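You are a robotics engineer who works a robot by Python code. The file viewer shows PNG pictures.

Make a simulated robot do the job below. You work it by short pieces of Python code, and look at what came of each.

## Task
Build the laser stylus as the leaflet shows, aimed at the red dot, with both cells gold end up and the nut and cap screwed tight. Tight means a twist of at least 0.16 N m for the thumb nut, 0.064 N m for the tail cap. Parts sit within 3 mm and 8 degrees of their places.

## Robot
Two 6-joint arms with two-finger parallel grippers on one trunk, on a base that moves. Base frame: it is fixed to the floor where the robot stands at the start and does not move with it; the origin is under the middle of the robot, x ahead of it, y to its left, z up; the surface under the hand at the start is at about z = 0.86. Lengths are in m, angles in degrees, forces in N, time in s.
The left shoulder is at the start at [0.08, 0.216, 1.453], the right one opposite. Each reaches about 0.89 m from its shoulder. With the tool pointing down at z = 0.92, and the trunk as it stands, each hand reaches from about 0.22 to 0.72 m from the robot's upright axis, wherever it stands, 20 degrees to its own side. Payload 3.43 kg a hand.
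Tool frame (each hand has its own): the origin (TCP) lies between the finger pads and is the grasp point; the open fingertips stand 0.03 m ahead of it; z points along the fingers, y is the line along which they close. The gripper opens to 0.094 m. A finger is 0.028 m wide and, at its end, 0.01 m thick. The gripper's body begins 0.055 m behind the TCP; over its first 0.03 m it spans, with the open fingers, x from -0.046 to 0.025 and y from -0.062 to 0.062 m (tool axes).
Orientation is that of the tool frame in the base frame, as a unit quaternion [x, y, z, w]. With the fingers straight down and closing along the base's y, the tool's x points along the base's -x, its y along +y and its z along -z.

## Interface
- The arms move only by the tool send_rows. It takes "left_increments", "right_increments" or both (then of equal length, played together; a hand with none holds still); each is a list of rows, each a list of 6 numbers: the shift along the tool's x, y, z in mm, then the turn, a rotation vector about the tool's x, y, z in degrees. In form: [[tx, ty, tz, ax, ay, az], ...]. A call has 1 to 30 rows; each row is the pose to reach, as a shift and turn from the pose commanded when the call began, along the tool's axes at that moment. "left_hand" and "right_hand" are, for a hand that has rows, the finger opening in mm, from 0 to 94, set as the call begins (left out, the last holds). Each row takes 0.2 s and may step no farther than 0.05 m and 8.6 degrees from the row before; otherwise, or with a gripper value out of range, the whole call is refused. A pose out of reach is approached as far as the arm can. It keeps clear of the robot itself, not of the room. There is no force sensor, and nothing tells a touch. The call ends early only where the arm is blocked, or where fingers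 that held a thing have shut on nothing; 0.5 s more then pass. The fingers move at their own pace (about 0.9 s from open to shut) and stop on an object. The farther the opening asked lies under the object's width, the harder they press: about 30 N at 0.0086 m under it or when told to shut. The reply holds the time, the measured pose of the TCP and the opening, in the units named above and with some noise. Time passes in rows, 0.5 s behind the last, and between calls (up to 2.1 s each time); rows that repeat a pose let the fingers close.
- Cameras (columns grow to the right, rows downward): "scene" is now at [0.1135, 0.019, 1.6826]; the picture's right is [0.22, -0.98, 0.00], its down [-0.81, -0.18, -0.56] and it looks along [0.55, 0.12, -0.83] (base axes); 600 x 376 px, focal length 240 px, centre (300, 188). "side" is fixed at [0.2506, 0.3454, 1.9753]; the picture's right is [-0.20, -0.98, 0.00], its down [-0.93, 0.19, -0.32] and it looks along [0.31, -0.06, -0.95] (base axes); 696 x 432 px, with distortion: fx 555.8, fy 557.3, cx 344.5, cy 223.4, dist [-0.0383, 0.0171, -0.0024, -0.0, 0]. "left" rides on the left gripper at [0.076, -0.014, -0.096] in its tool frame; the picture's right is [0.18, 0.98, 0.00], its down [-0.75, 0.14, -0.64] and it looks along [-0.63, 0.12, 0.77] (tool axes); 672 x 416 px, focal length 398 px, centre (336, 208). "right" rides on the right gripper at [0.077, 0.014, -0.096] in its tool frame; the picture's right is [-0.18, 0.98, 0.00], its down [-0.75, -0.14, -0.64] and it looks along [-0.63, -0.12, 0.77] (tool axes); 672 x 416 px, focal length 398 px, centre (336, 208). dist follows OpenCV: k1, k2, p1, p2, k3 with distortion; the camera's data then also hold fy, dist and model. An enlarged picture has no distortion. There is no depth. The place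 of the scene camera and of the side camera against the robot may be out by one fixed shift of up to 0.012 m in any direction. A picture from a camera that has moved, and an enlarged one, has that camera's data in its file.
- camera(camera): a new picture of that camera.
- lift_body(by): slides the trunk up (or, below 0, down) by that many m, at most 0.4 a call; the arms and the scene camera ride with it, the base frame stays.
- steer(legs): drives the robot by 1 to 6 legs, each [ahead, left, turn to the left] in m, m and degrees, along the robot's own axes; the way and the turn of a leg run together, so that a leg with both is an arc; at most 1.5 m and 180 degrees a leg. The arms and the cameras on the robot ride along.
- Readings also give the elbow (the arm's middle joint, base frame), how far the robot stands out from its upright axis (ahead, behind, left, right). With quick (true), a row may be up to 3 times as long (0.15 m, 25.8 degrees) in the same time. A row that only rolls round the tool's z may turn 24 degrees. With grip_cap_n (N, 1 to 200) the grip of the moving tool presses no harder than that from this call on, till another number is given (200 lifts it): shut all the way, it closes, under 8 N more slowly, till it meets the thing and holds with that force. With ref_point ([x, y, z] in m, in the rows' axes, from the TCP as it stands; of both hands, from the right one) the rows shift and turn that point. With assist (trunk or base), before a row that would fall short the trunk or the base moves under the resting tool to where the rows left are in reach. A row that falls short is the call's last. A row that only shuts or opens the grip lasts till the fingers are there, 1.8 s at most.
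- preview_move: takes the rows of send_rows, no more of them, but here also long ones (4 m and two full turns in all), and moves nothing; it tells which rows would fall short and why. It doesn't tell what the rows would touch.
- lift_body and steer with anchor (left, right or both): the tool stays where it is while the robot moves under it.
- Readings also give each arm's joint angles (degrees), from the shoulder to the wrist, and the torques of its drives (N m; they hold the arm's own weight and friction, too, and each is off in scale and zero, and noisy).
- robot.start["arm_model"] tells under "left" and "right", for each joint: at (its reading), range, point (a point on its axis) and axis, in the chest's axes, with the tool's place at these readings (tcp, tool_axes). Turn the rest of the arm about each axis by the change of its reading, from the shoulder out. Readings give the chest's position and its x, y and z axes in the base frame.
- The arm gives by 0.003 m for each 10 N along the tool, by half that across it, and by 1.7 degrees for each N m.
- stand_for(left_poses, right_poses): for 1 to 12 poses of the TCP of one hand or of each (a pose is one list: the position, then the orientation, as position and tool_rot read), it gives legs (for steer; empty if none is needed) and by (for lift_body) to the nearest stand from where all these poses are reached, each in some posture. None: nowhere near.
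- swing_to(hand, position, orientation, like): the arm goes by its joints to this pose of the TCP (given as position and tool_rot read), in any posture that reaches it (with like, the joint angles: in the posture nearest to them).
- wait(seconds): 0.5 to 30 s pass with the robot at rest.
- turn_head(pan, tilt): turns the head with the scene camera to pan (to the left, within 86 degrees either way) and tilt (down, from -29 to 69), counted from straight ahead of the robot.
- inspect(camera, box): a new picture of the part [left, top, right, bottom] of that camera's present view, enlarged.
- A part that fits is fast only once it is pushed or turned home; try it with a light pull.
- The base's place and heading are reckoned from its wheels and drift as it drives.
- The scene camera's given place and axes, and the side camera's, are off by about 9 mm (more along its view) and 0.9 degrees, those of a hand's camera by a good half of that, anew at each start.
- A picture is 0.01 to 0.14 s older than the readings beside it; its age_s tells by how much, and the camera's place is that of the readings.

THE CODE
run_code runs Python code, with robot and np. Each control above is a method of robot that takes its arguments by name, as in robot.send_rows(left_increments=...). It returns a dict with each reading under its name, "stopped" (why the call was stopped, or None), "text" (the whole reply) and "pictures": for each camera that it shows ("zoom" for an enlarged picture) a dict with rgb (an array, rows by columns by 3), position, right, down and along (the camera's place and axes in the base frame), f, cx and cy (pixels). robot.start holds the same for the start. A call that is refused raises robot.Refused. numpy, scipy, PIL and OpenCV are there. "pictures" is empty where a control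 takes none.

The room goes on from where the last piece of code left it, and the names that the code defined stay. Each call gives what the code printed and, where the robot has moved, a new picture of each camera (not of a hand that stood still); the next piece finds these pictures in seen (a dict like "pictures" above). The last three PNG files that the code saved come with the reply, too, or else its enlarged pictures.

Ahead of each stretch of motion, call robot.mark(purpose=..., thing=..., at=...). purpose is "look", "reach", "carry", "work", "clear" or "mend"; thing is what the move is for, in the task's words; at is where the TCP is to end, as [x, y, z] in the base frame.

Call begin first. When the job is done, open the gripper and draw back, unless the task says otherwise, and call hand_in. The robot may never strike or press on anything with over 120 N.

Request:
begin()

```text
The code runs in /workdir/runs/start0.
t: 0.0
left_position: [0.4701, 0.3738, 1.0004]
left_tool_rot: [0.0, 1.0, 0.0, 0.0]
left_gripper_width: 0.0938
left_joint angles: [22.1, 12.9, 0.0, 101.5, 0.0, -114.4, -22.1]
left_joint torques: [0.18, 15.47, -0.21, 8.01, -0.04, 0.0, 0.17]
left_elbow: [0.1922, 0.2578, 1.1077]
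right_position: [0.5007, -0.1076, 0.9996]
right_tool_rot: [0.0, 1.0, 0.0, -0.001]
right_gripper_width: 0.0939
right_joint angles: [-14.5, 14.8, 0.0, 98.8, 0.0, -113.6, 14.5]
right_joint torques: [0.7, 13.31, -1.29, 8.52, 0.09, -0.05, 0.09]
right_elbow: [0.2051, -0.1819, 1.1117]
trunk travel left (down, up): [-0.784, 0.056]
robot x, y, heading: [0.0017, -0.0012, -0.2]
stands out: [0.548, 0.332, 0.436, 0.304]
chest position: [-0.0004, 0.0005, 1.4525]
chest axes: [[1.0, 0.0, -0.0002], [0.0, 1.0, -0.0001], [0.0002, 0.0001, 1.0]]
head pan, tilt: [12.8, 55.7]
at 0 s; pictures: scene, right, left, side
```

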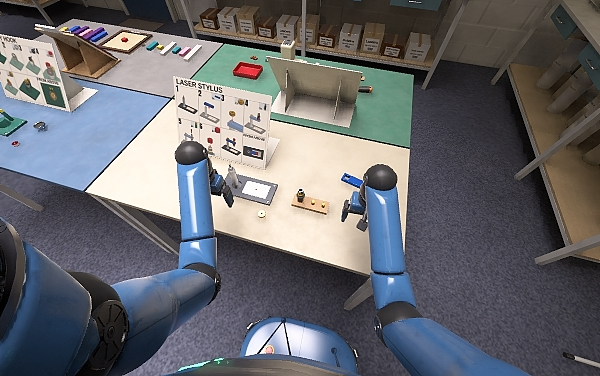

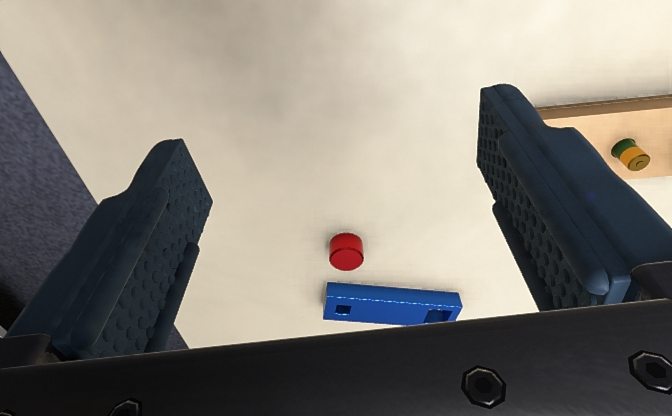

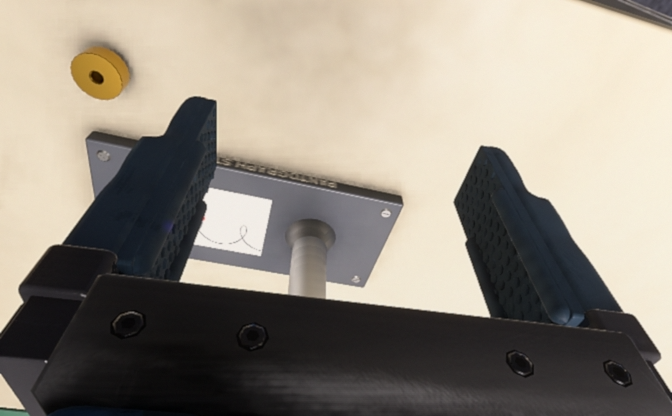

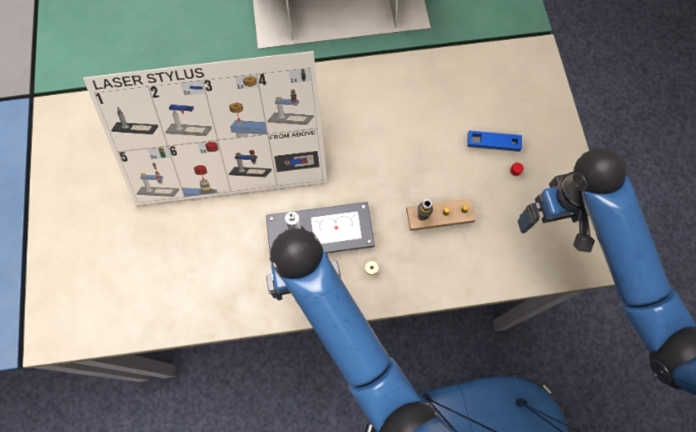

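```python
from PIL import Image
import cv2
def save(p,name,scale=1):
    im=Image.fromarray(p['rgb'] if isinstance(p,dict) else p)
    if scale!=1: im=im.resize((int(im.width*scale),int(im.height*scale)),Image.LANCZOS)
    im.save(name)
r=robot.inspect(camera='side',box=[80,45,335,210]); print(r['text']); z=r['pictures']['zoom']; print({k:v for k,v in z.items() if k!='rgb'}, z['rgb'].shape)
save(z,'a.png')
r=robot.inspect(camera='scene',box=[165,70,285,175]); save(r['pictures']['zoom'],'b.png')
print(robot.start.keys()); print(robot.start['arm_model'])
for k,p in robot.start['pictures'].items(): print(k,{a:b for a,b in p.items() if a!='rgb'})
```

```text
2.62 times; it has an f, cx and cy of its own
{'position': array([0.2506, 0.3454, 1.9753]), 'right': array([-0.2016, -0.9795,  0.    ]), 'down': array([-0.9292,  0.1912, -0.3163]), 'along': array([ 0.3098, -0.0637, -0.9487]), 'f': 1454.2, 'cx': 709.5, 'cy': 468.5, 'age_s': 0.063} (434, 696, 3)
dict_keys(['stopped', 'text', 't', 'left_position', 'left_tool_rot', 'left_gripper_width', 'left_joint angles', 'left_joint torques', 'left_elbow', 'right_position', 'right_tool_rot', 'right_gripper_width', 'right_joint angles', 'right_joint torques', 'right_elbow', 'trunk travel left (down, up)', 'robot x, y, heading', 'stands out', 'chest position', 'chest axes', 'head pan, tilt', 'pictures', 'arm_model'])
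{'left': {'at': [22.06, 12.92, 0.0, 101.48, 0.0, -114.39, -22.06], 'range': [[-107.0, 107.0], [-66.0, 124.0], [0.0, 0.0], [2.0, 147.0], [-164.0, 164.0], [-115.0, 115.0], [-172.0, 172.0]], 'point': [[0.0797, 0.2155, 0.1021], [0.0797, 0.2155, 0.0002], [0.1022, 0.2247, -0.1057], [0.1883, 0.2595, -0.3447], [0.2882, 0.3, -0.3364], [0.4704, 0.3739, -0.2472], [0.4705, 0.3739, -0.3172]], 'axis': [[-0.0002, -0.0001, 1.0], [0.3756, -0.9268, 0.0], [0.0, 0.0, 0.0], [0.3756, -0.9268, 0.0], [-0.8439, -0.342, -0.4133], [0.3756, -0.9268, 0.0], [-0.0003, -0.0001, 1.0]], 'slides': [False, False, False, False, False, False, False], 'tcp': [0.4705, 0.3739, -0.4522], 'tool_axes': [[-1.0, 0.0, -0.0003], [0.0, 1.0, 0.0001], [0.0003, 0.0001, -1.0]]}, 'right': {'at': [-14.51, 14.8, 0.0, 98.84, 0.0, -113.64, 14.52], 'range': [[-107.0, 107.0], [-66.0, 124.0], [0.0, 0.0], [2.0, 147.0], [-164.0, 164.0], [-115.0, 115.0], [-172.0, 172.0]], 'point': [[0.0797, -0.2157, 0.1021], [0.0797, -0.2157, 0.0002], [0.1066, -0.2087, -0.1049], [0.204, -0.1835, -0.3407], [0.3085, -0.1565, -0.3338], [0.5, -0.1069, -0.2472], [0.5, -0.1069, -0.3172]], 'axis': [[0.0002, 0.0001, -1.0], [0.2506, -0.9681, 0.0], [0.0, 0.0, 0.0], [0.2506, -0.9681, 0.0], [0.8867, 0.2295, 0.4012], [0.2506, -0.9681, 0.0], [0.0002, 0.0, -1.0]], 'slides': [False, False, False, False, False, False, False], 'tcp': [0.5, -0.1069, -0.4522], 'tool_axes': [[-1.0, 0.0001, -0.0002], [0.0001, 1.0, 0.0], [0.0002, 0.0, -1.0]]}}
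scene {'position': array([0.1135, 0.019 , 1.6826]), 'right': array([ 0.2218, -0.9751,  0.    ]), 'down': array([-0.8059, -0.1834, -0.5629]), 'along': array([ 0.5489,  0.1249, -0.8265]), 'f': 240.3, 'cx': 300.0, 'cy': 188.0, 'age_s': 0.036}
right {'position': array([ 0.4238, -0.0922,  1.0966]), 'right': array([1.841e-01, 9.829e-01, 2.000e-04]), 'down': array([ 0.7532, -0.1412,  0.6424]), 'along': array([ 0.6314, -0.1181, -0.7663]), 'f': 398.1, 'cx': 336.0, 'cy': 208.0, 'age_s': 0.048}
left {'position': array([0.3944, 0.3601, 1.0956]), 'right': array([-0.1845,  0.9828, -0.0011]), 'down': array([0.7532, 0.1422, 0.6423]), 'along': array([ 0.6314,  0.1177, -0.7665]), 'f': 398.1, 'cx': 336.0, 'cy': 208.0, 'age_s': 0.043}
side {'position': array([0.2506, 0.3454, 1.9753]), 'right': array([-0.2016, -0.9795,  0.    ]), 'down': array([-0.9292,  0.1912, -0.3163]), 'along': array([ 0.3098, -0.0637, -0.9487]), 'f': 555.8, 'cx': 344.5, 'cy': 223.4, 'fy': 557.3, 'dist': array([-0.0383,  0.0171, -0.0024, -0.    ,  0.    ]), 'model': 'radial', 'age_s': 0.063}
at 0 s; pictures: a.png, b.png
```

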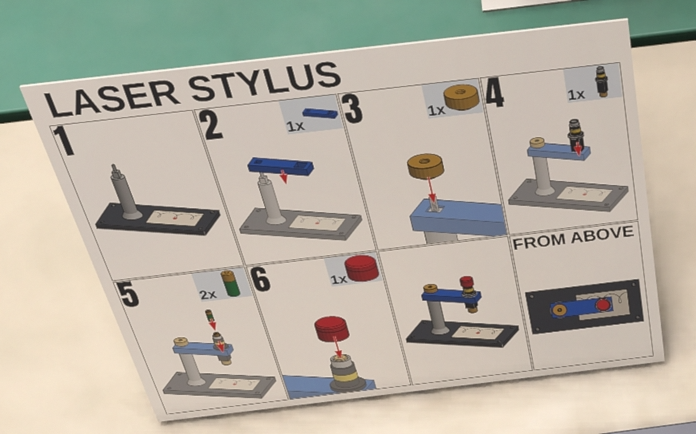

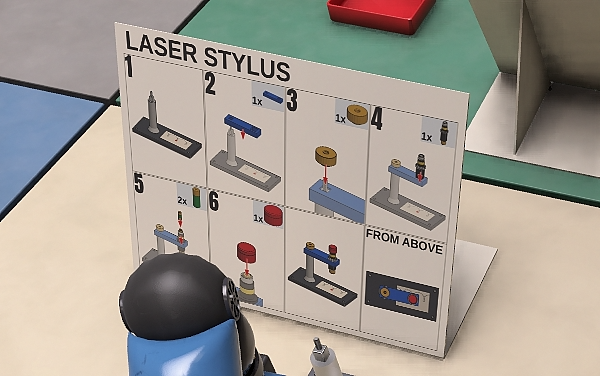

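```python
def zoom(cam,box):
    return robot.inspect(camera=cam,box=box)['pictures']['zoom']
def tile(ps,cols=2):
    ims=[p['rgb'] if isinstance(p,dict) else p for p in ps]
    h=max(i.shape[0] for i in ims); w=max(i.shape[1] for i in ims)
    rows=(len(ims)+cols-1)//cols
    out=np.zeros((rows*h,cols*w,3),np.uint8)
    for k,i in enumerate(ims):
        out[(k//cols)*h:(k//cols)*h+i.shape[0],(k%cols)*w:(k%cols)*w+i.shape[1]]=i
    return out
save(tile([zoom('side',[95,80,215,155]),zoom('side',[195,62,315,137]),zoom('side',[115,135,235,210]),zoom('side',[215,120,335,195])]),'a.png')
save(tile([zoom('side',[255,185,385,265]),zoom('side',[390,180,490,242]),zoom('side',[450,120,550,182]),zoom('side',[335,235,415,285])]),'b.png')
save(tile([zoom('scene',[215,158,290,205]),zoom('scene',[280,180,340,218]),zoom('scene',[325,160,385,198]),zoom('scene',[235,190,295,228])]),'c.png')
```

```text
at 0 s; pictures: a.png, b.png, c.png
```

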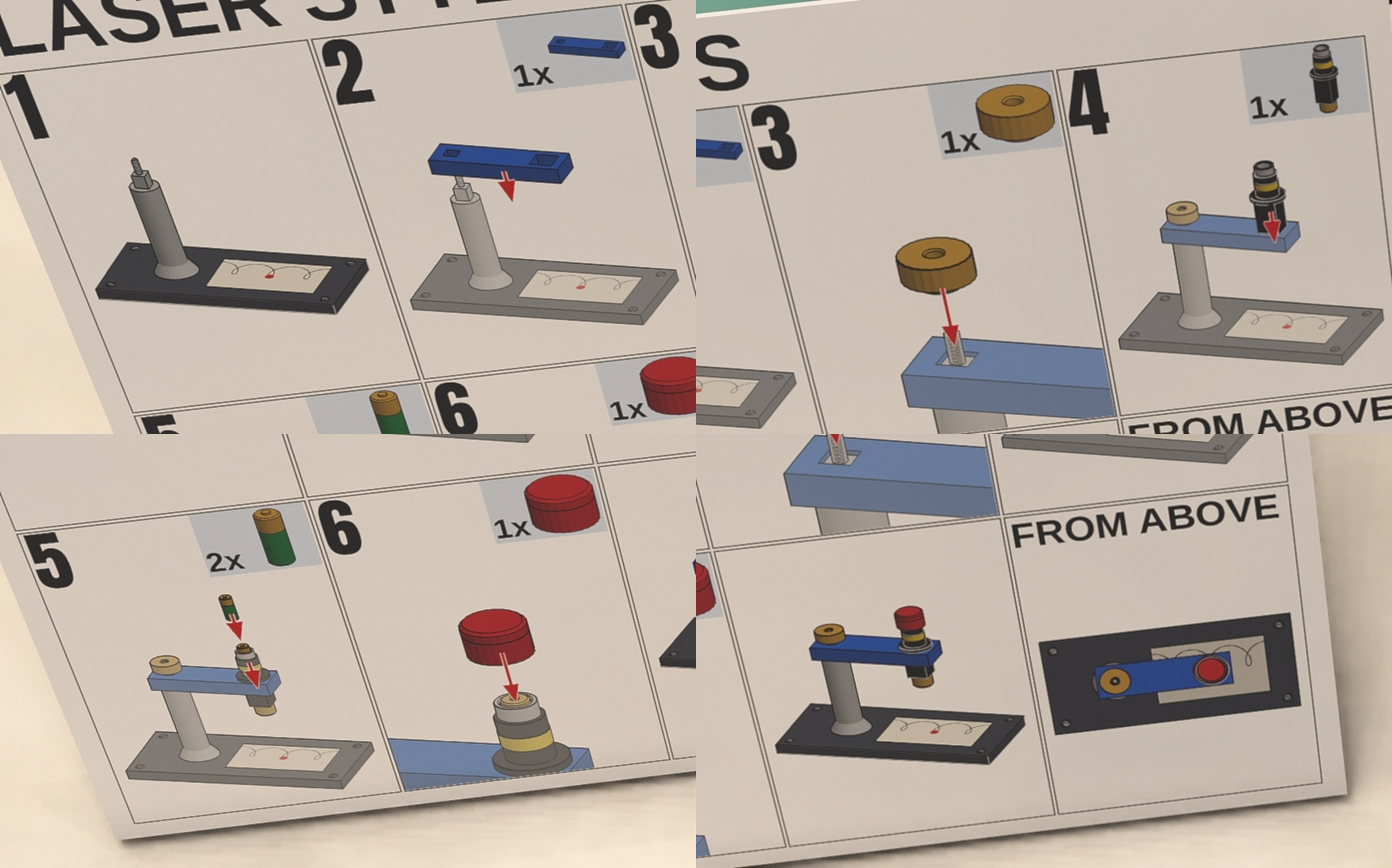

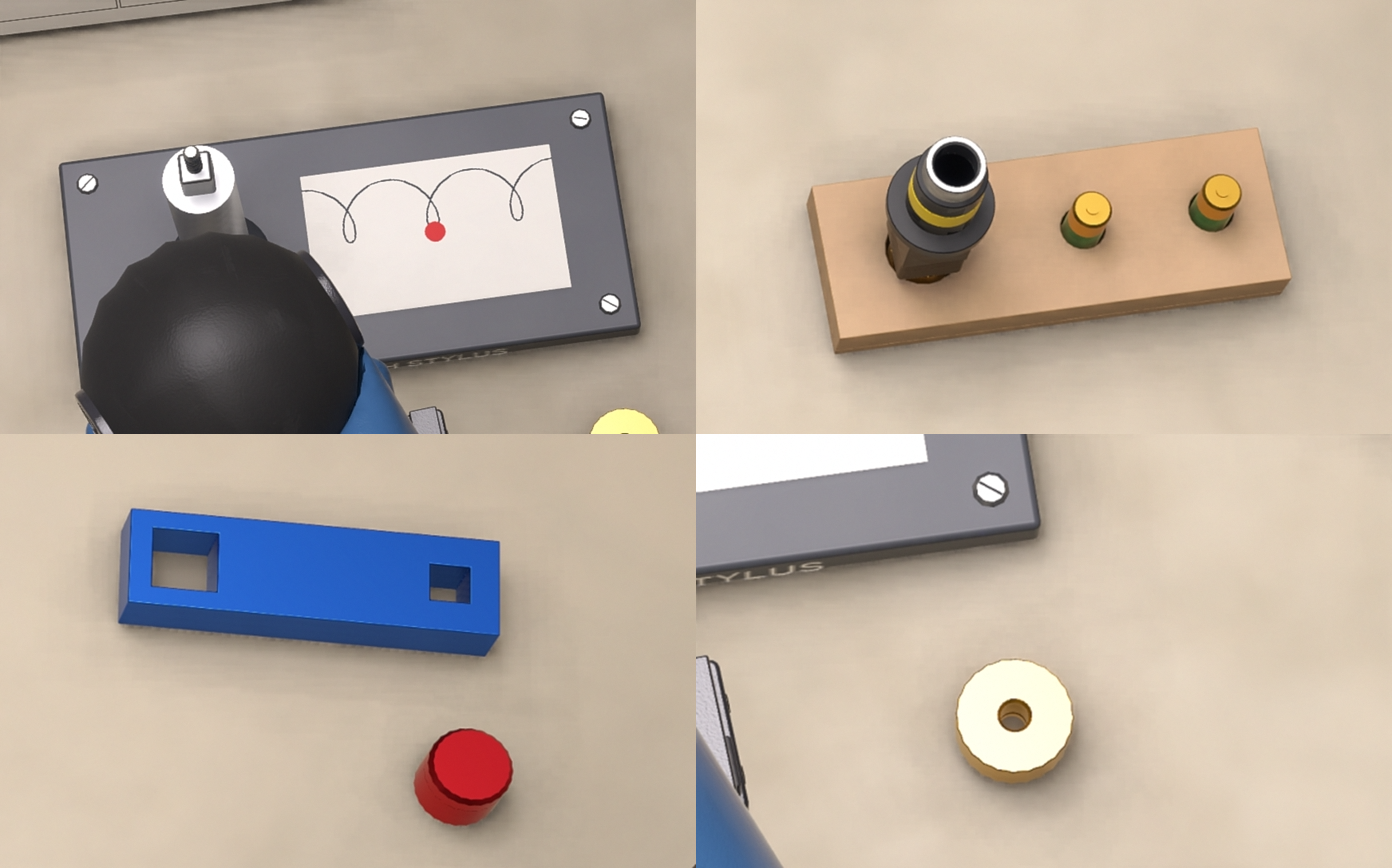

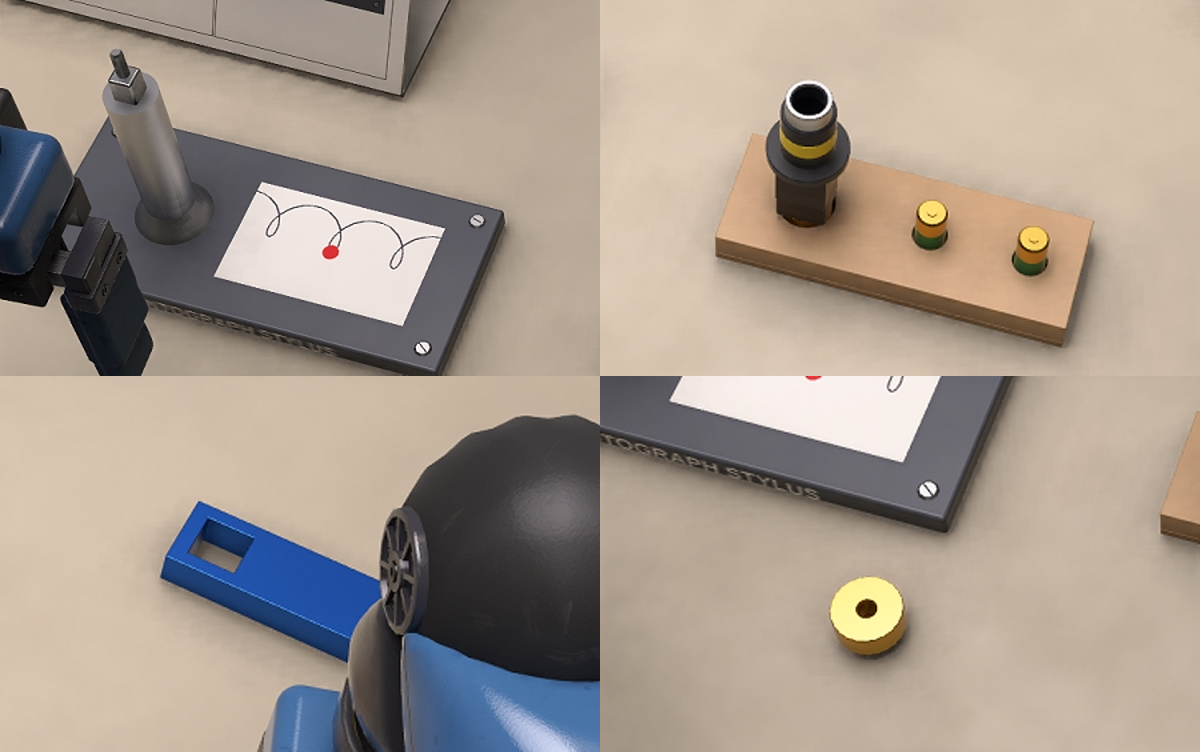

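```python
Z={}
Z['r_arm']=zoom('right',[310,220,475,330]); Z['r_cell']=zoom('right',[560,95,672,185])
Z['l_nut']=zoom('left',[40,35,160,110]); Z['l_base']=zoom('left',[190,150,420,300]); Z['l_b2']=zoom('left',[60,110,180,185])
save(tile([Z['r_arm'],Z['r_cell']]),'a.png'); save(tile([Z['l_nut'],Z['l_base'],Z['l_b2']]),'b.png')
for k in Z: print(k,{a:b for a,b in Z[k].items() if a!='rgb'},Z[k]['rgb'].shape)
```

```text
r_arm {'position': array([ 0.4238, -0.0922,  1.0966]), 'right': array([1.841e-01, 9.829e-01, 2.000e-04]), 'down': array([ 0.7532, -0.1412,  0.6424]), 'along': array([ 0.6314, -0.1181, -0.7663]), 'f': 1505.6, 'cx': 122.3, 'cy': -45.4, 'age_s': 0.048} (416, 672, 3)
r_cell {'position': array([ 0.4238, -0.0922,  1.0966]), 'right': array([1.841e-01, 9.829e-01, 2.000e-04]), 'down': array([ 0.7532, -0.1412,  0.6424]), 'along': array([ 0.6314, -0.1181, -0.7663]), 'f': 1840.2, 'cx': -881.1, 'cy': 522.3, 'age_s': 0.048} (416, 672, 3)
l_nut {'position': array([0.3944, 0.3601, 1.0956]), 'right': array([-0.1845,  0.9828, -0.0011]), 'down': array([0.7532, 0.1422, 0.6423]), 'along': array([ 0.6314,  0.1177, -0.7665]), 'f': 2208.2, 'cx': 1645.0, 'cy': 959.6, 'age_s': 0.043} (416, 672, 3)
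l_base {'position': array([0.3944, 0.3601, 1.0956]), 'right': array([-0.1845,  0.9828, -0.0011]), 'down': array([0.7532, 0.1422, 0.6423]), 'along': array([ 0.6314,  0.1177, -0.7665]), 'f': 1104.1, 'cx': 422.0, 'cy': 160.9, 'age_s': 0.043} (416, 672, 3)
l_b2 {'position': array([0.3944, 0.3601, 1.0956]), 'right': array([-0.1845,  0.9828, -0.0011]), 'down': array([0.7532, 0.1422, 0.6423]), 'along': array([ 0.6314,  0.1177, -0.7665]), 'f': 2208.2, 'cx': 1534.1, 'cy': 543.6, 'age_s': 0.043} (416, 672, 3)
at 0 s; pictures: a.png, b.png
```

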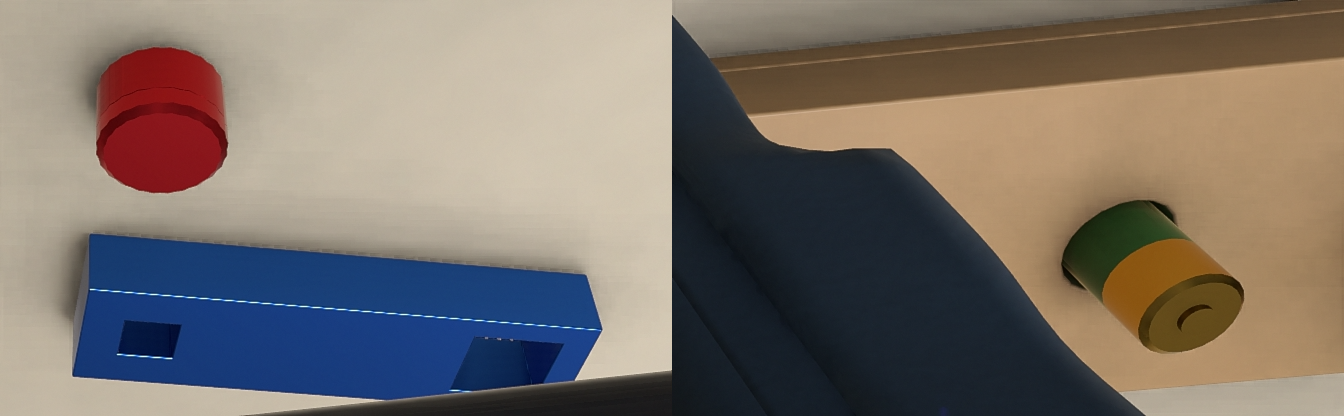

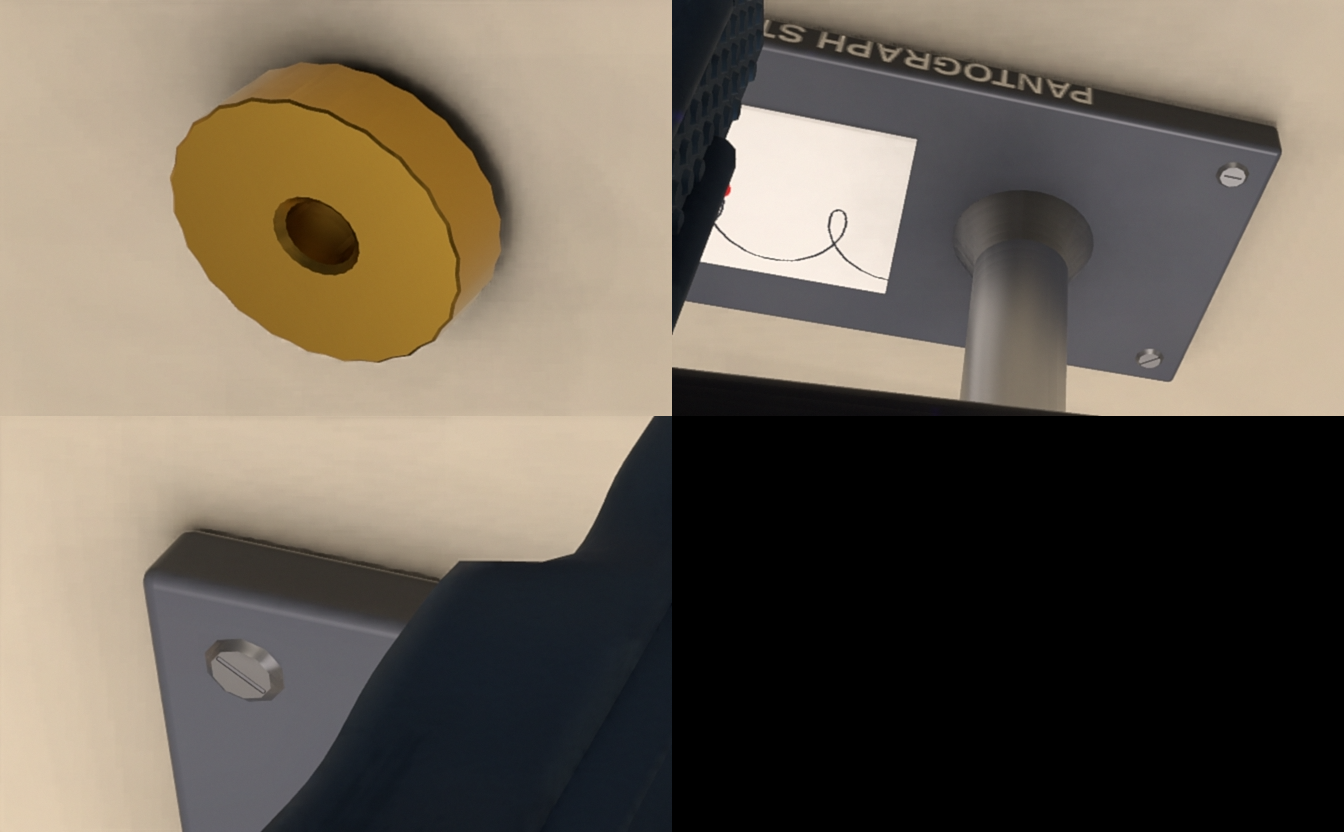

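```python
from scipy.spatial.transform import Rotation as Rot
from scipy.optimize import least_squares
def zc(cam,u,v,k=6):
    W,H={'side':(696,432),'scene':(600,376),'left':(672,416),'right':(672,416)}[cam]
    w,h=W/k,H/k
    u=min(max(u,w/2),W-w/2); v=min(max(v,h/2),H-h/2)
    return zoom(cam,[int(round(u-w/2)),int(round(v-h/2)),int(round(u+w/2)),int(round(v+h/2))])
def grid(p,box=None,s=2,step=50,pts=None,lines=None):
    im=p['rgb'] if isinstance(p,dict) else p
    if box is None: box=[0,0,im.shape[1],im.shape[0]]
    l,t,r_,b=box
    im=cv2.resize(np.ascontiguousarray(im[t:b,l:r_]),None,fx=s,fy=s,interpolation=cv2.INTER_CUBIC)
    if step:
        for x in range((l+step-1)//step*step,r_,step):
            cv2.putText(im,str(x),(int((x-l)*s)+2,12),0,0.4,(255,0,255),1)
            for y in range((t+step-1)//step*step,b,step):
                cv2.drawMarker(im,(int((x-l)*s),int((y-t)*s)),(255,0,255),cv2.MARKER_CROSS,5,1)
        for y in range((t+step-1)//step*step,b,step): cv2.putText(im,str(y),(0,int((y-t)*s)-2),0,0.4,(255,0,255),1)
    if pts is not None:
        for q in pts: cv2.circle(im,(int(round(((q[0]-l)*s-.5)*16)),int(round(((q[1]-t)*s-.5)*16))),3*16,(0,255,0),1,cv2.LINE_AA,4)
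    if lines is not None:
        for L in lines:
            L=np.round(((np.array(L)-[l,t])*s-.5)*16).astype(np.int32)
            cv2.polylines(im,[L],False,(0,255,0),1,cv2.LINE_AA,4)
    return im
Z['s_post']=zc('side',305,225); Z['s_base']=zc('side',350,245); Z['s_rack']=zc('side',440,213); Z['s_arm']=zc('side',497,150)
Z['c_base']=zc('scene',252,192); Z['c_rack']=zc('scene',325,195)
save(grid(Z['s_post']),'a.png'); save(grid(Z['s_base']),'b.png'); save(grid(Z['c_base']),'c.png')
for k in Z: print(k,Z[k]['f'],Z[k]['cx'],Z[k]['cy'],Z[k]['rgb'].shape)
```

```text
r_arm 1505.6 122.3 -45.4 (416, 672, 3)
r_cell 1840.2 -881.1 522.3 (416, 672, 3)
l_nut 2208.2 1645.0 959.6 (416, 672, 3)
l_base 1104.1 422.0 160.9 (416, 672, 3)
l_b2 2208.2 1534.1 543.6 (416, 672, 3)
s_post 3331.1 585.2 207.0 (434, 696, 3)
s_base 3331.1 315.0 87.6 (434, 696, 3)
s_rack 3321.6 -224.3 278.4 (434, 696, 3)
s_arm 3305.1 -562.6 653.3 (434, 696, 3)
c_base 1441.7 588.0 164.0 (376, 600, 3)
c_rack 1441.7 150.0 146.0 (376, 600, 3)
at 0 s; pictures: a.png, b.png, c.png
```

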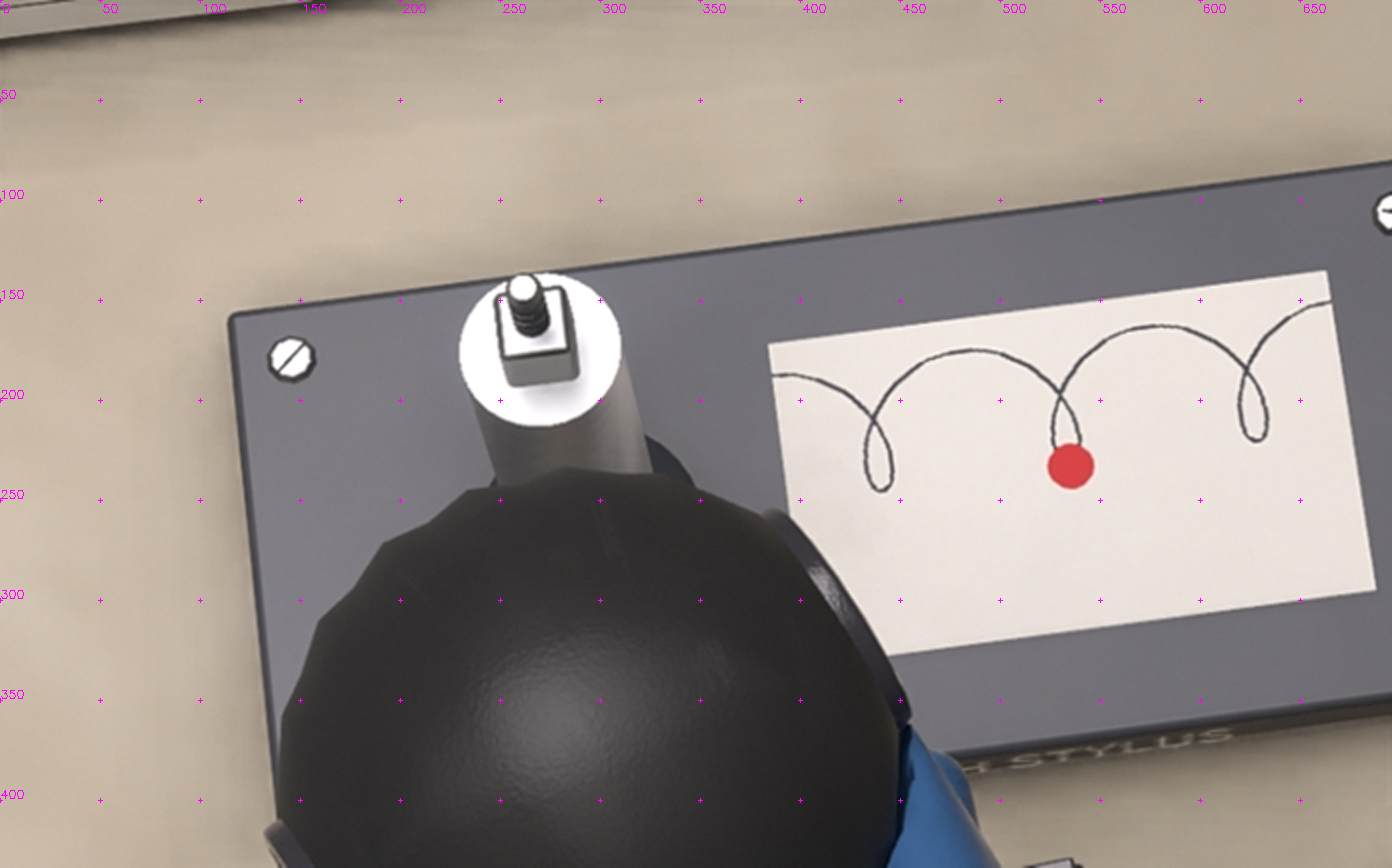

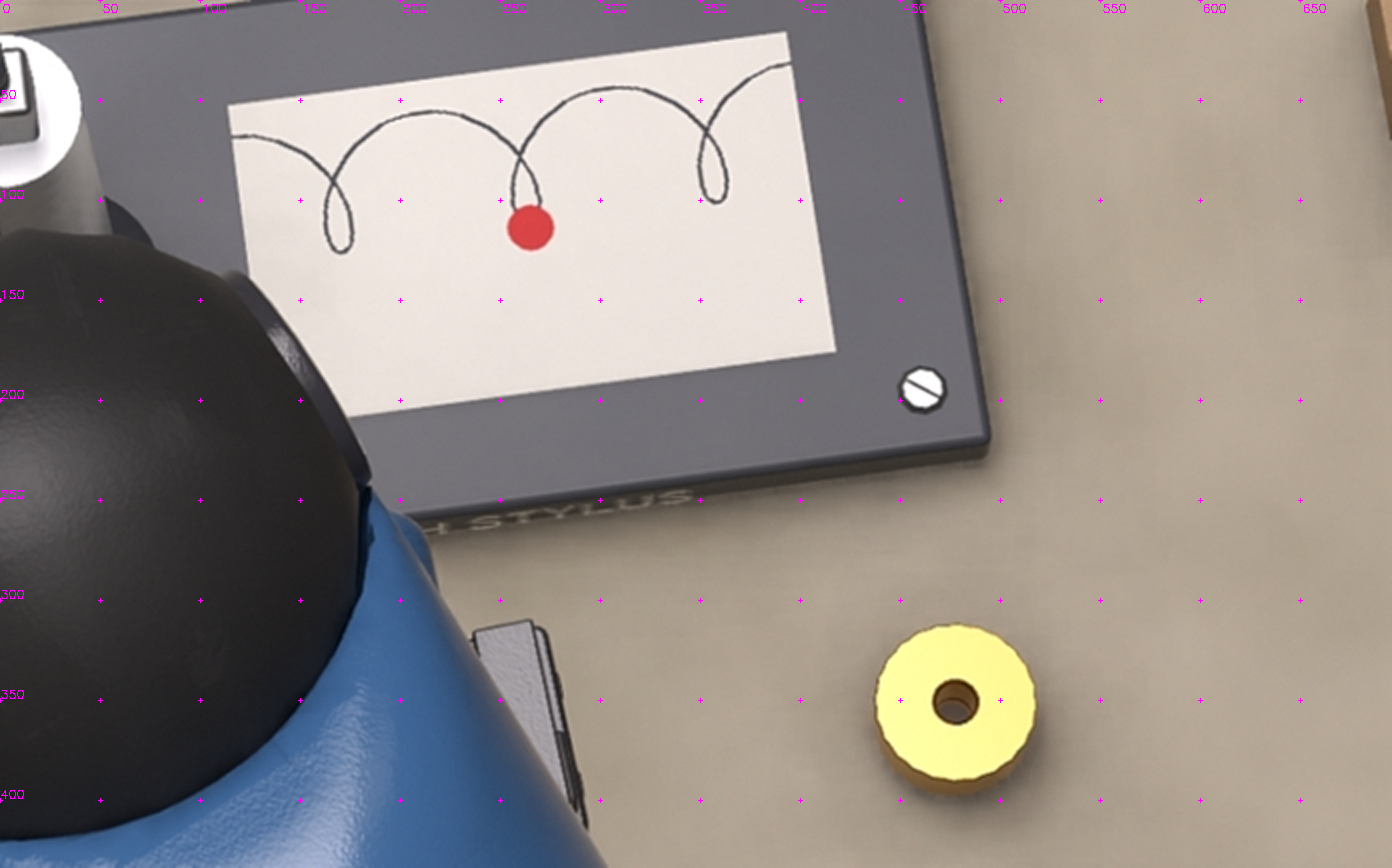

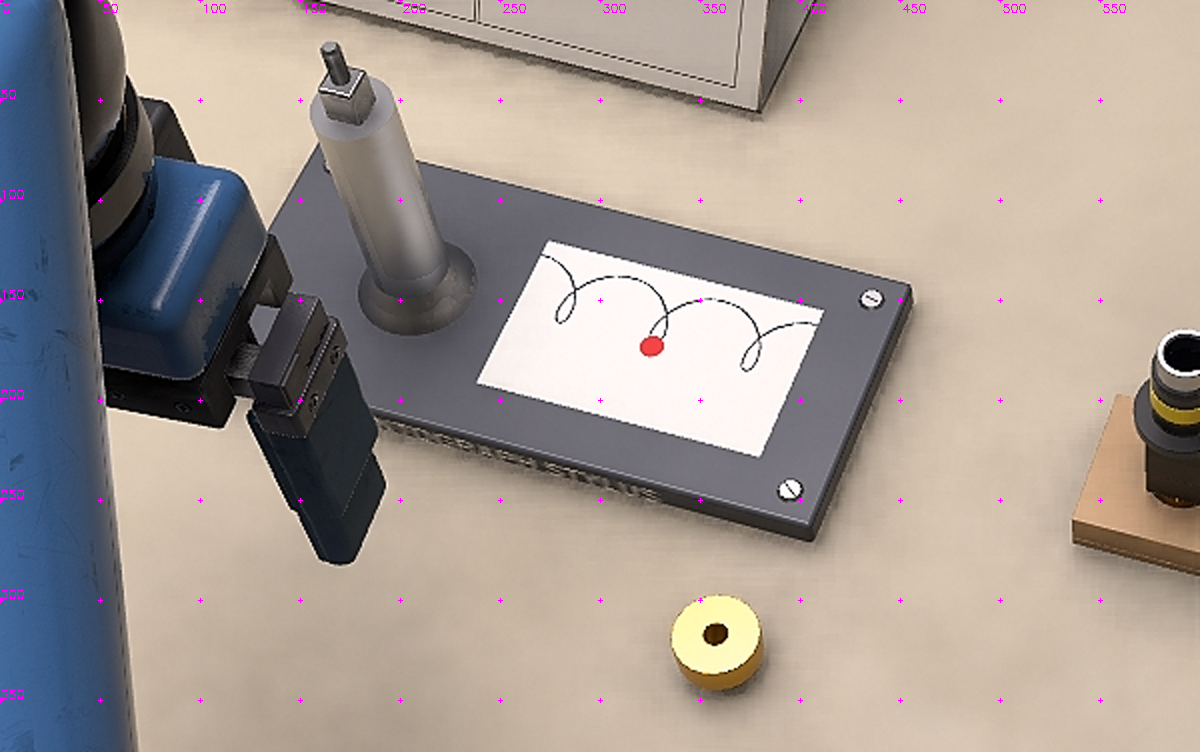

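```python
save(grid(Z['s_rack']),'a.png'); save(grid(Z['s_arm']),'b.png'); save(grid(Z['c_rack']),'c.png')
```

```text
at 0 s; pictures: a.png, b.png, c.png
```

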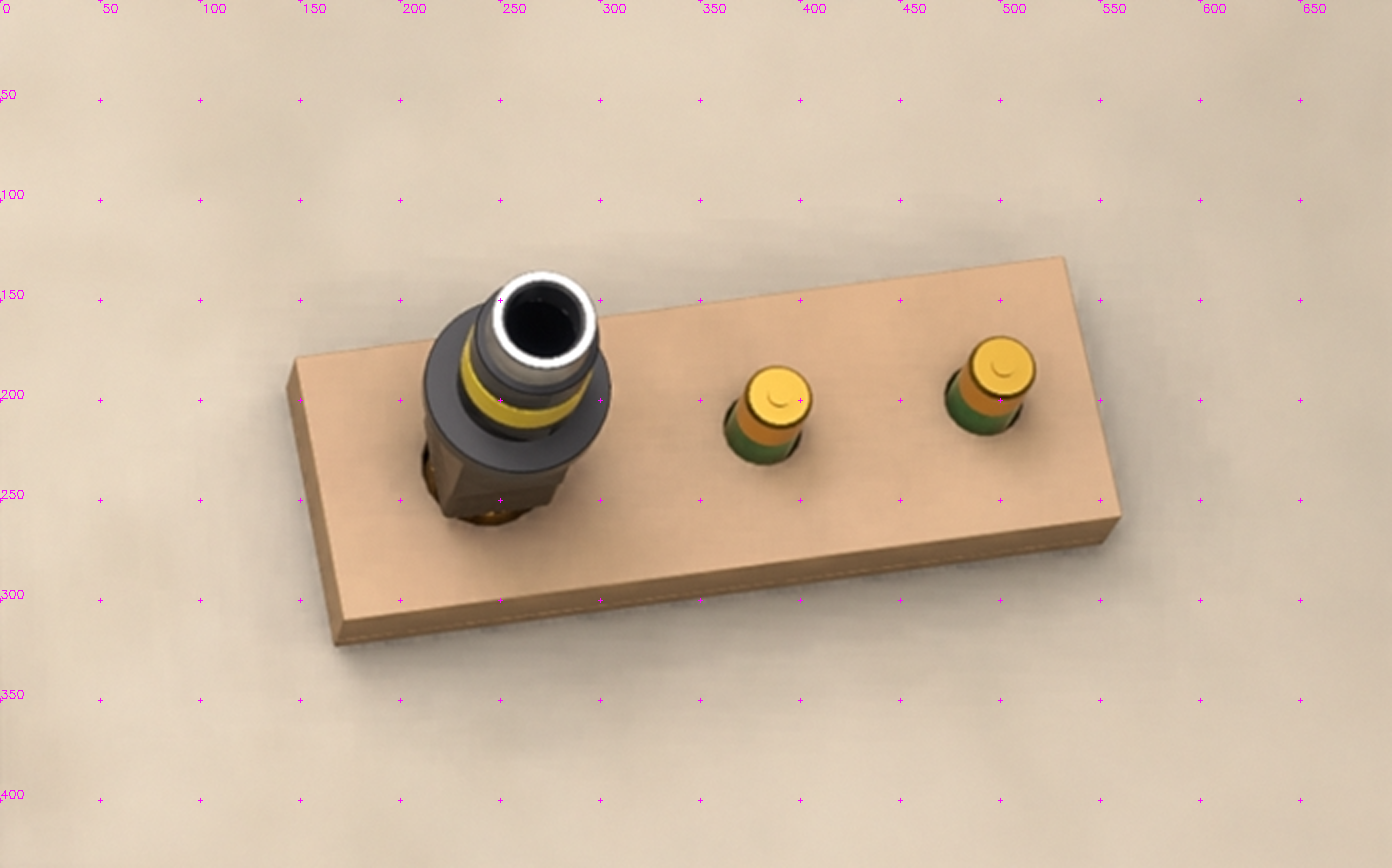

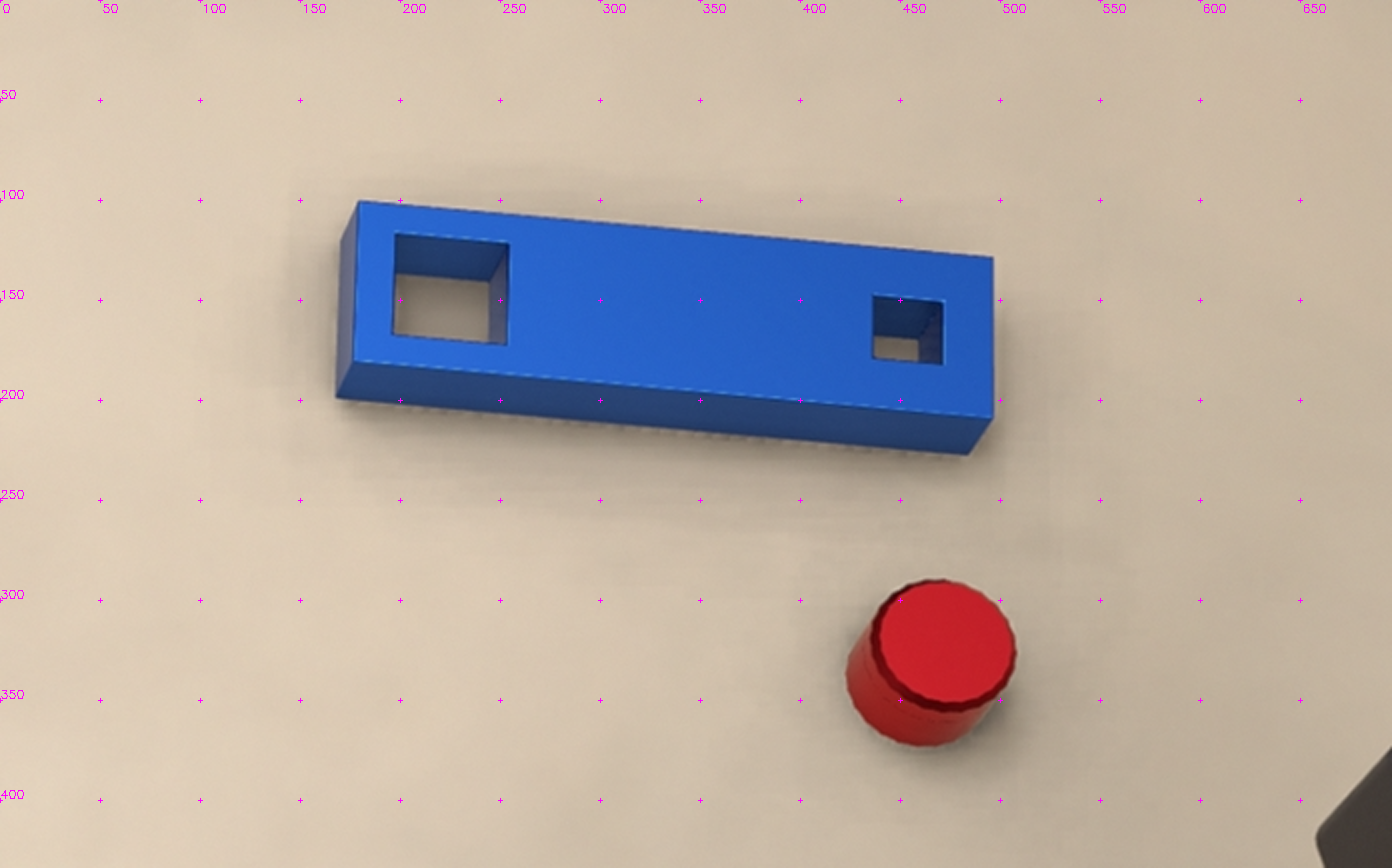

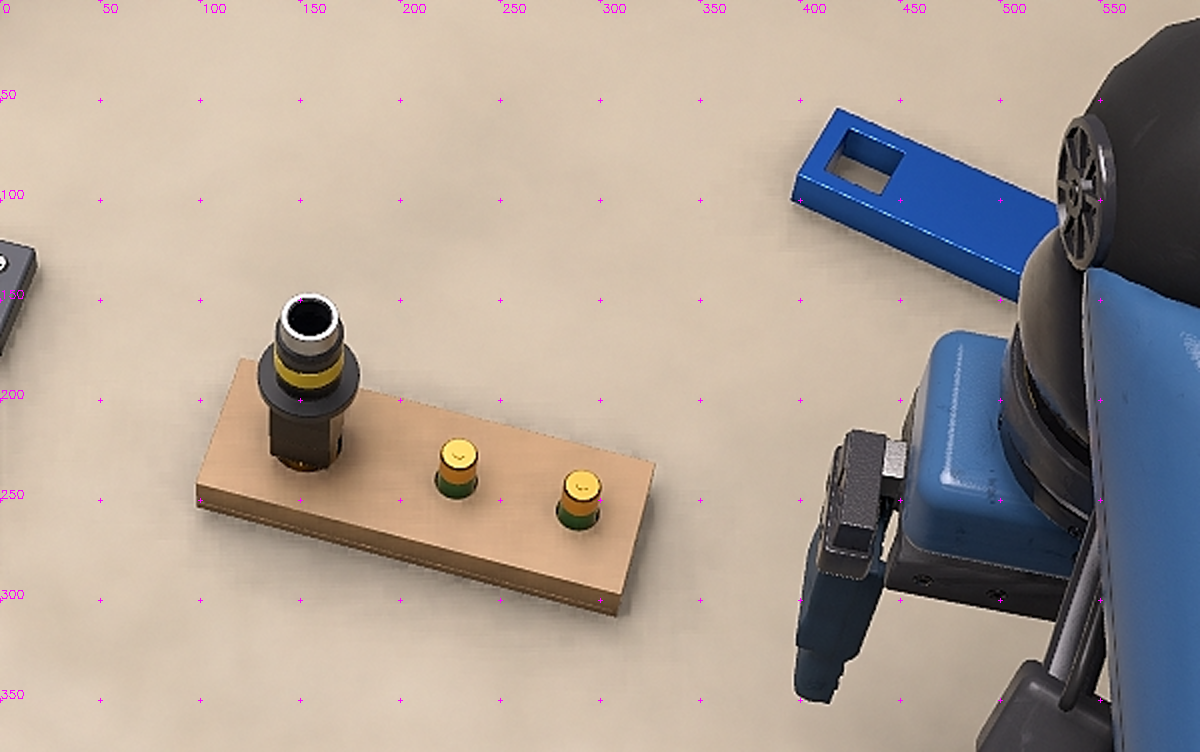

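```python
save(grid(Z['r_arm']),'a.png'); save(grid(Z['l_base']),'b.png'); save(grid(robot.start['pictures']['right']),'c.png')
```

```text
at 0 s; pictures: a.png, b.png, c.png
```

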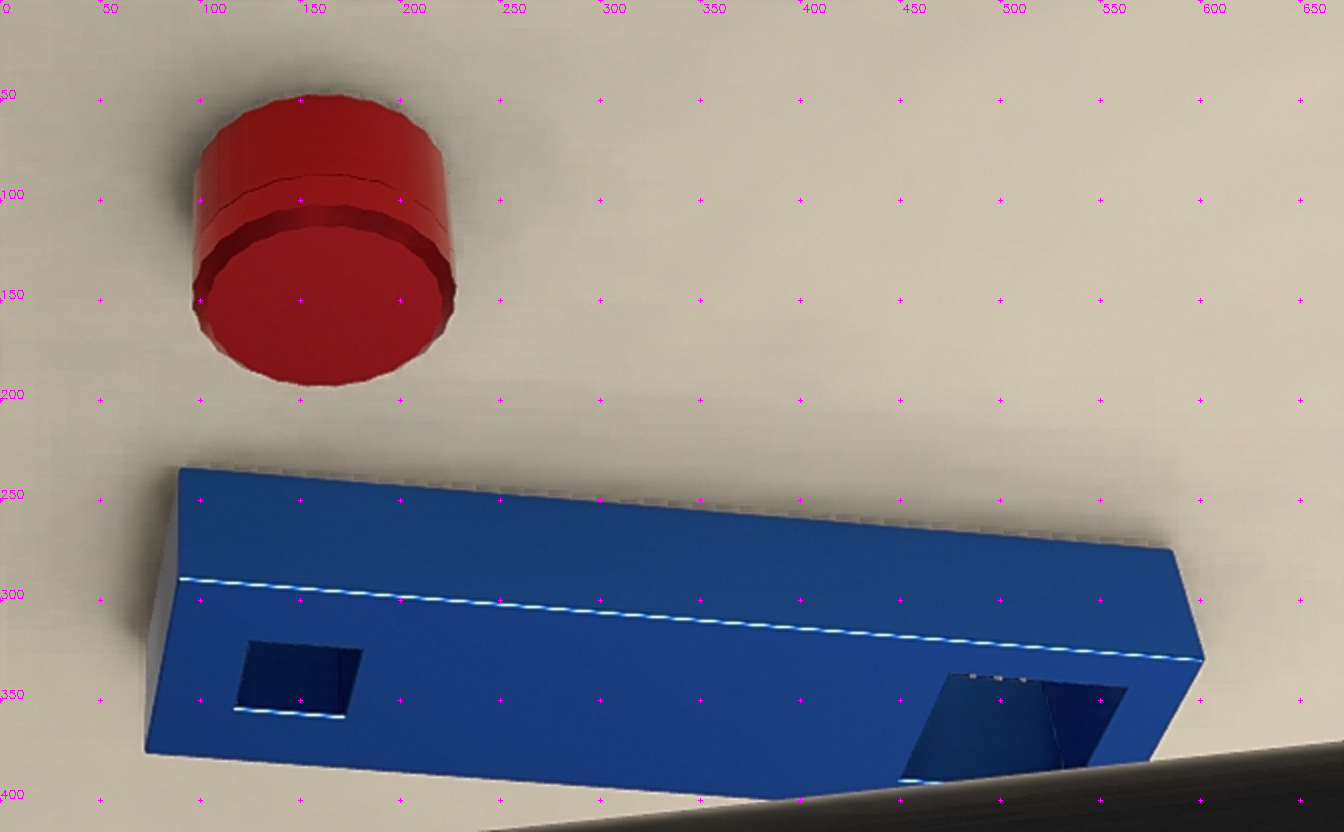

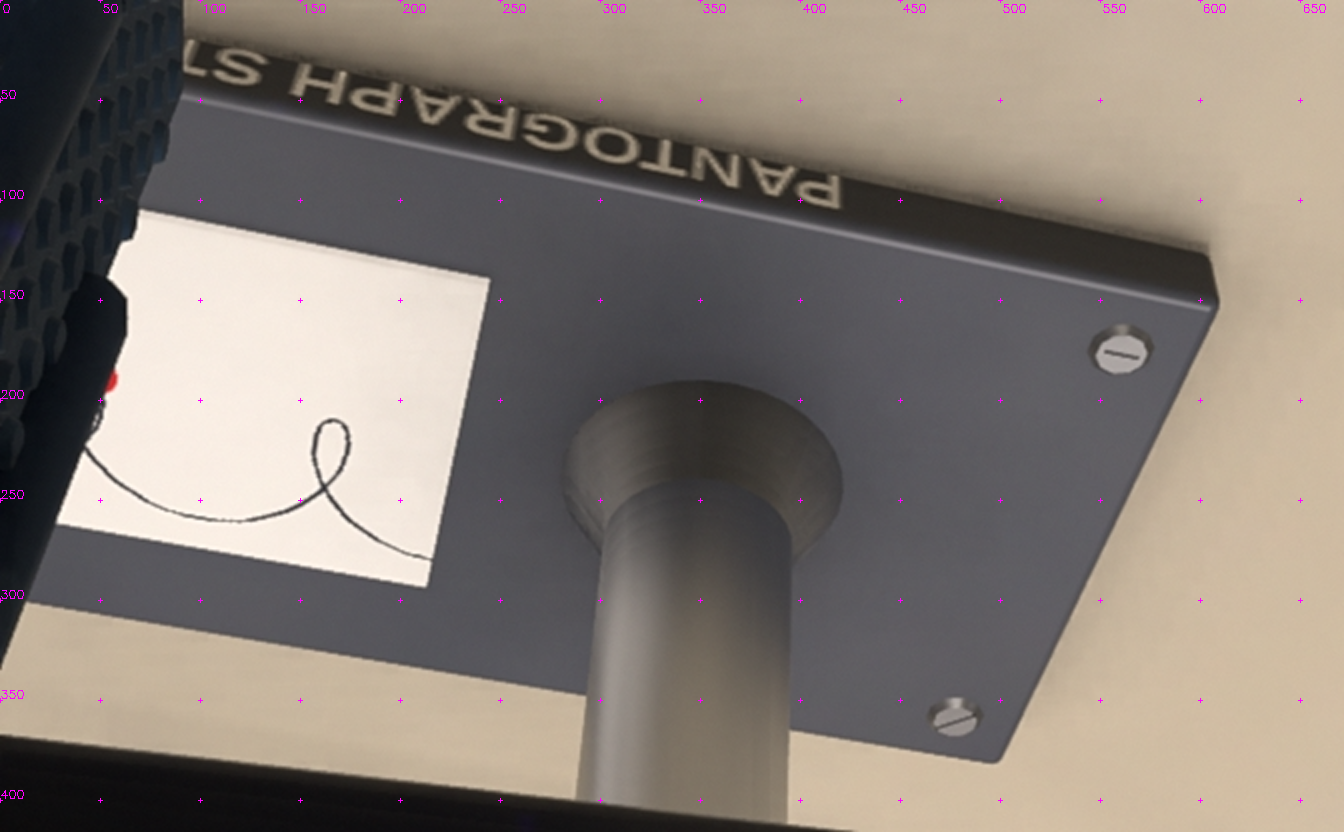

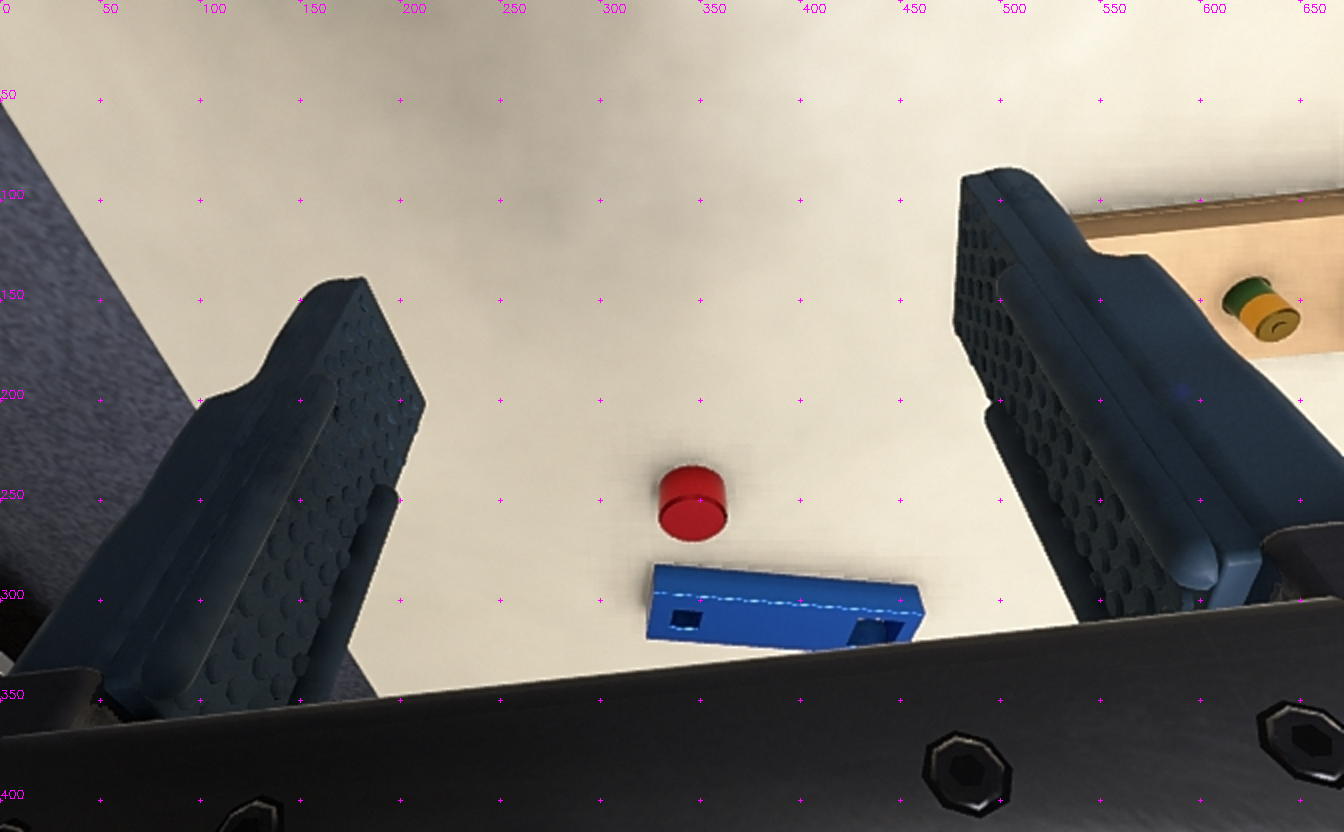

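```python
for i in range(3):
    r=robot.camera(camera='right'); p=r['pictures']['right']; print(r.keys(), r['text'], p['position'],p['right'],p['down'])
Z['rf1']=zc('right',185,175,4); Z['rf2']=zc('right',500,125,4); Z['lf1']=zc('left',200,140,4); Z['lf2']=zc('left',480,180,4)
def bright(p,g=0.5): return (255*(p['rgb']/255.)**g).astype(np.uint8)
save(tile([grid(bright(Z[k]),s=1) for k in ['rf1','rf2','lf1','lf2']]),'a.png')
save(grid(bright(robot.start['pictures']['left'])),'b.png')
```

```text
dict_keys(['stopped', 'text', 'taken', 'pictures']) taken [ 0.4238 -0.0922  1.0966] [1.841e-01 9.829e-01 2.000e-04] [ 0.7532 -0.1412  0.6424]
dict_keys(['stopped', 'text', 'taken', 'pictures']) taken [ 0.4238 -0.0922  1.0966] [1.841e-01 9.829e-01 2.000e-04] [ 0.7532 -0.1412  0.6424]
dict_keys(['stopped', 'text', 'taken', 'pictures']) taken [ 0.4238 -0.0922  1.0966] [1.841e-01 9.829e-01 2.000e-04] [ 0.7532 -0.1412  0.6424]
at 0 s; pictures: a.png, b.png
```

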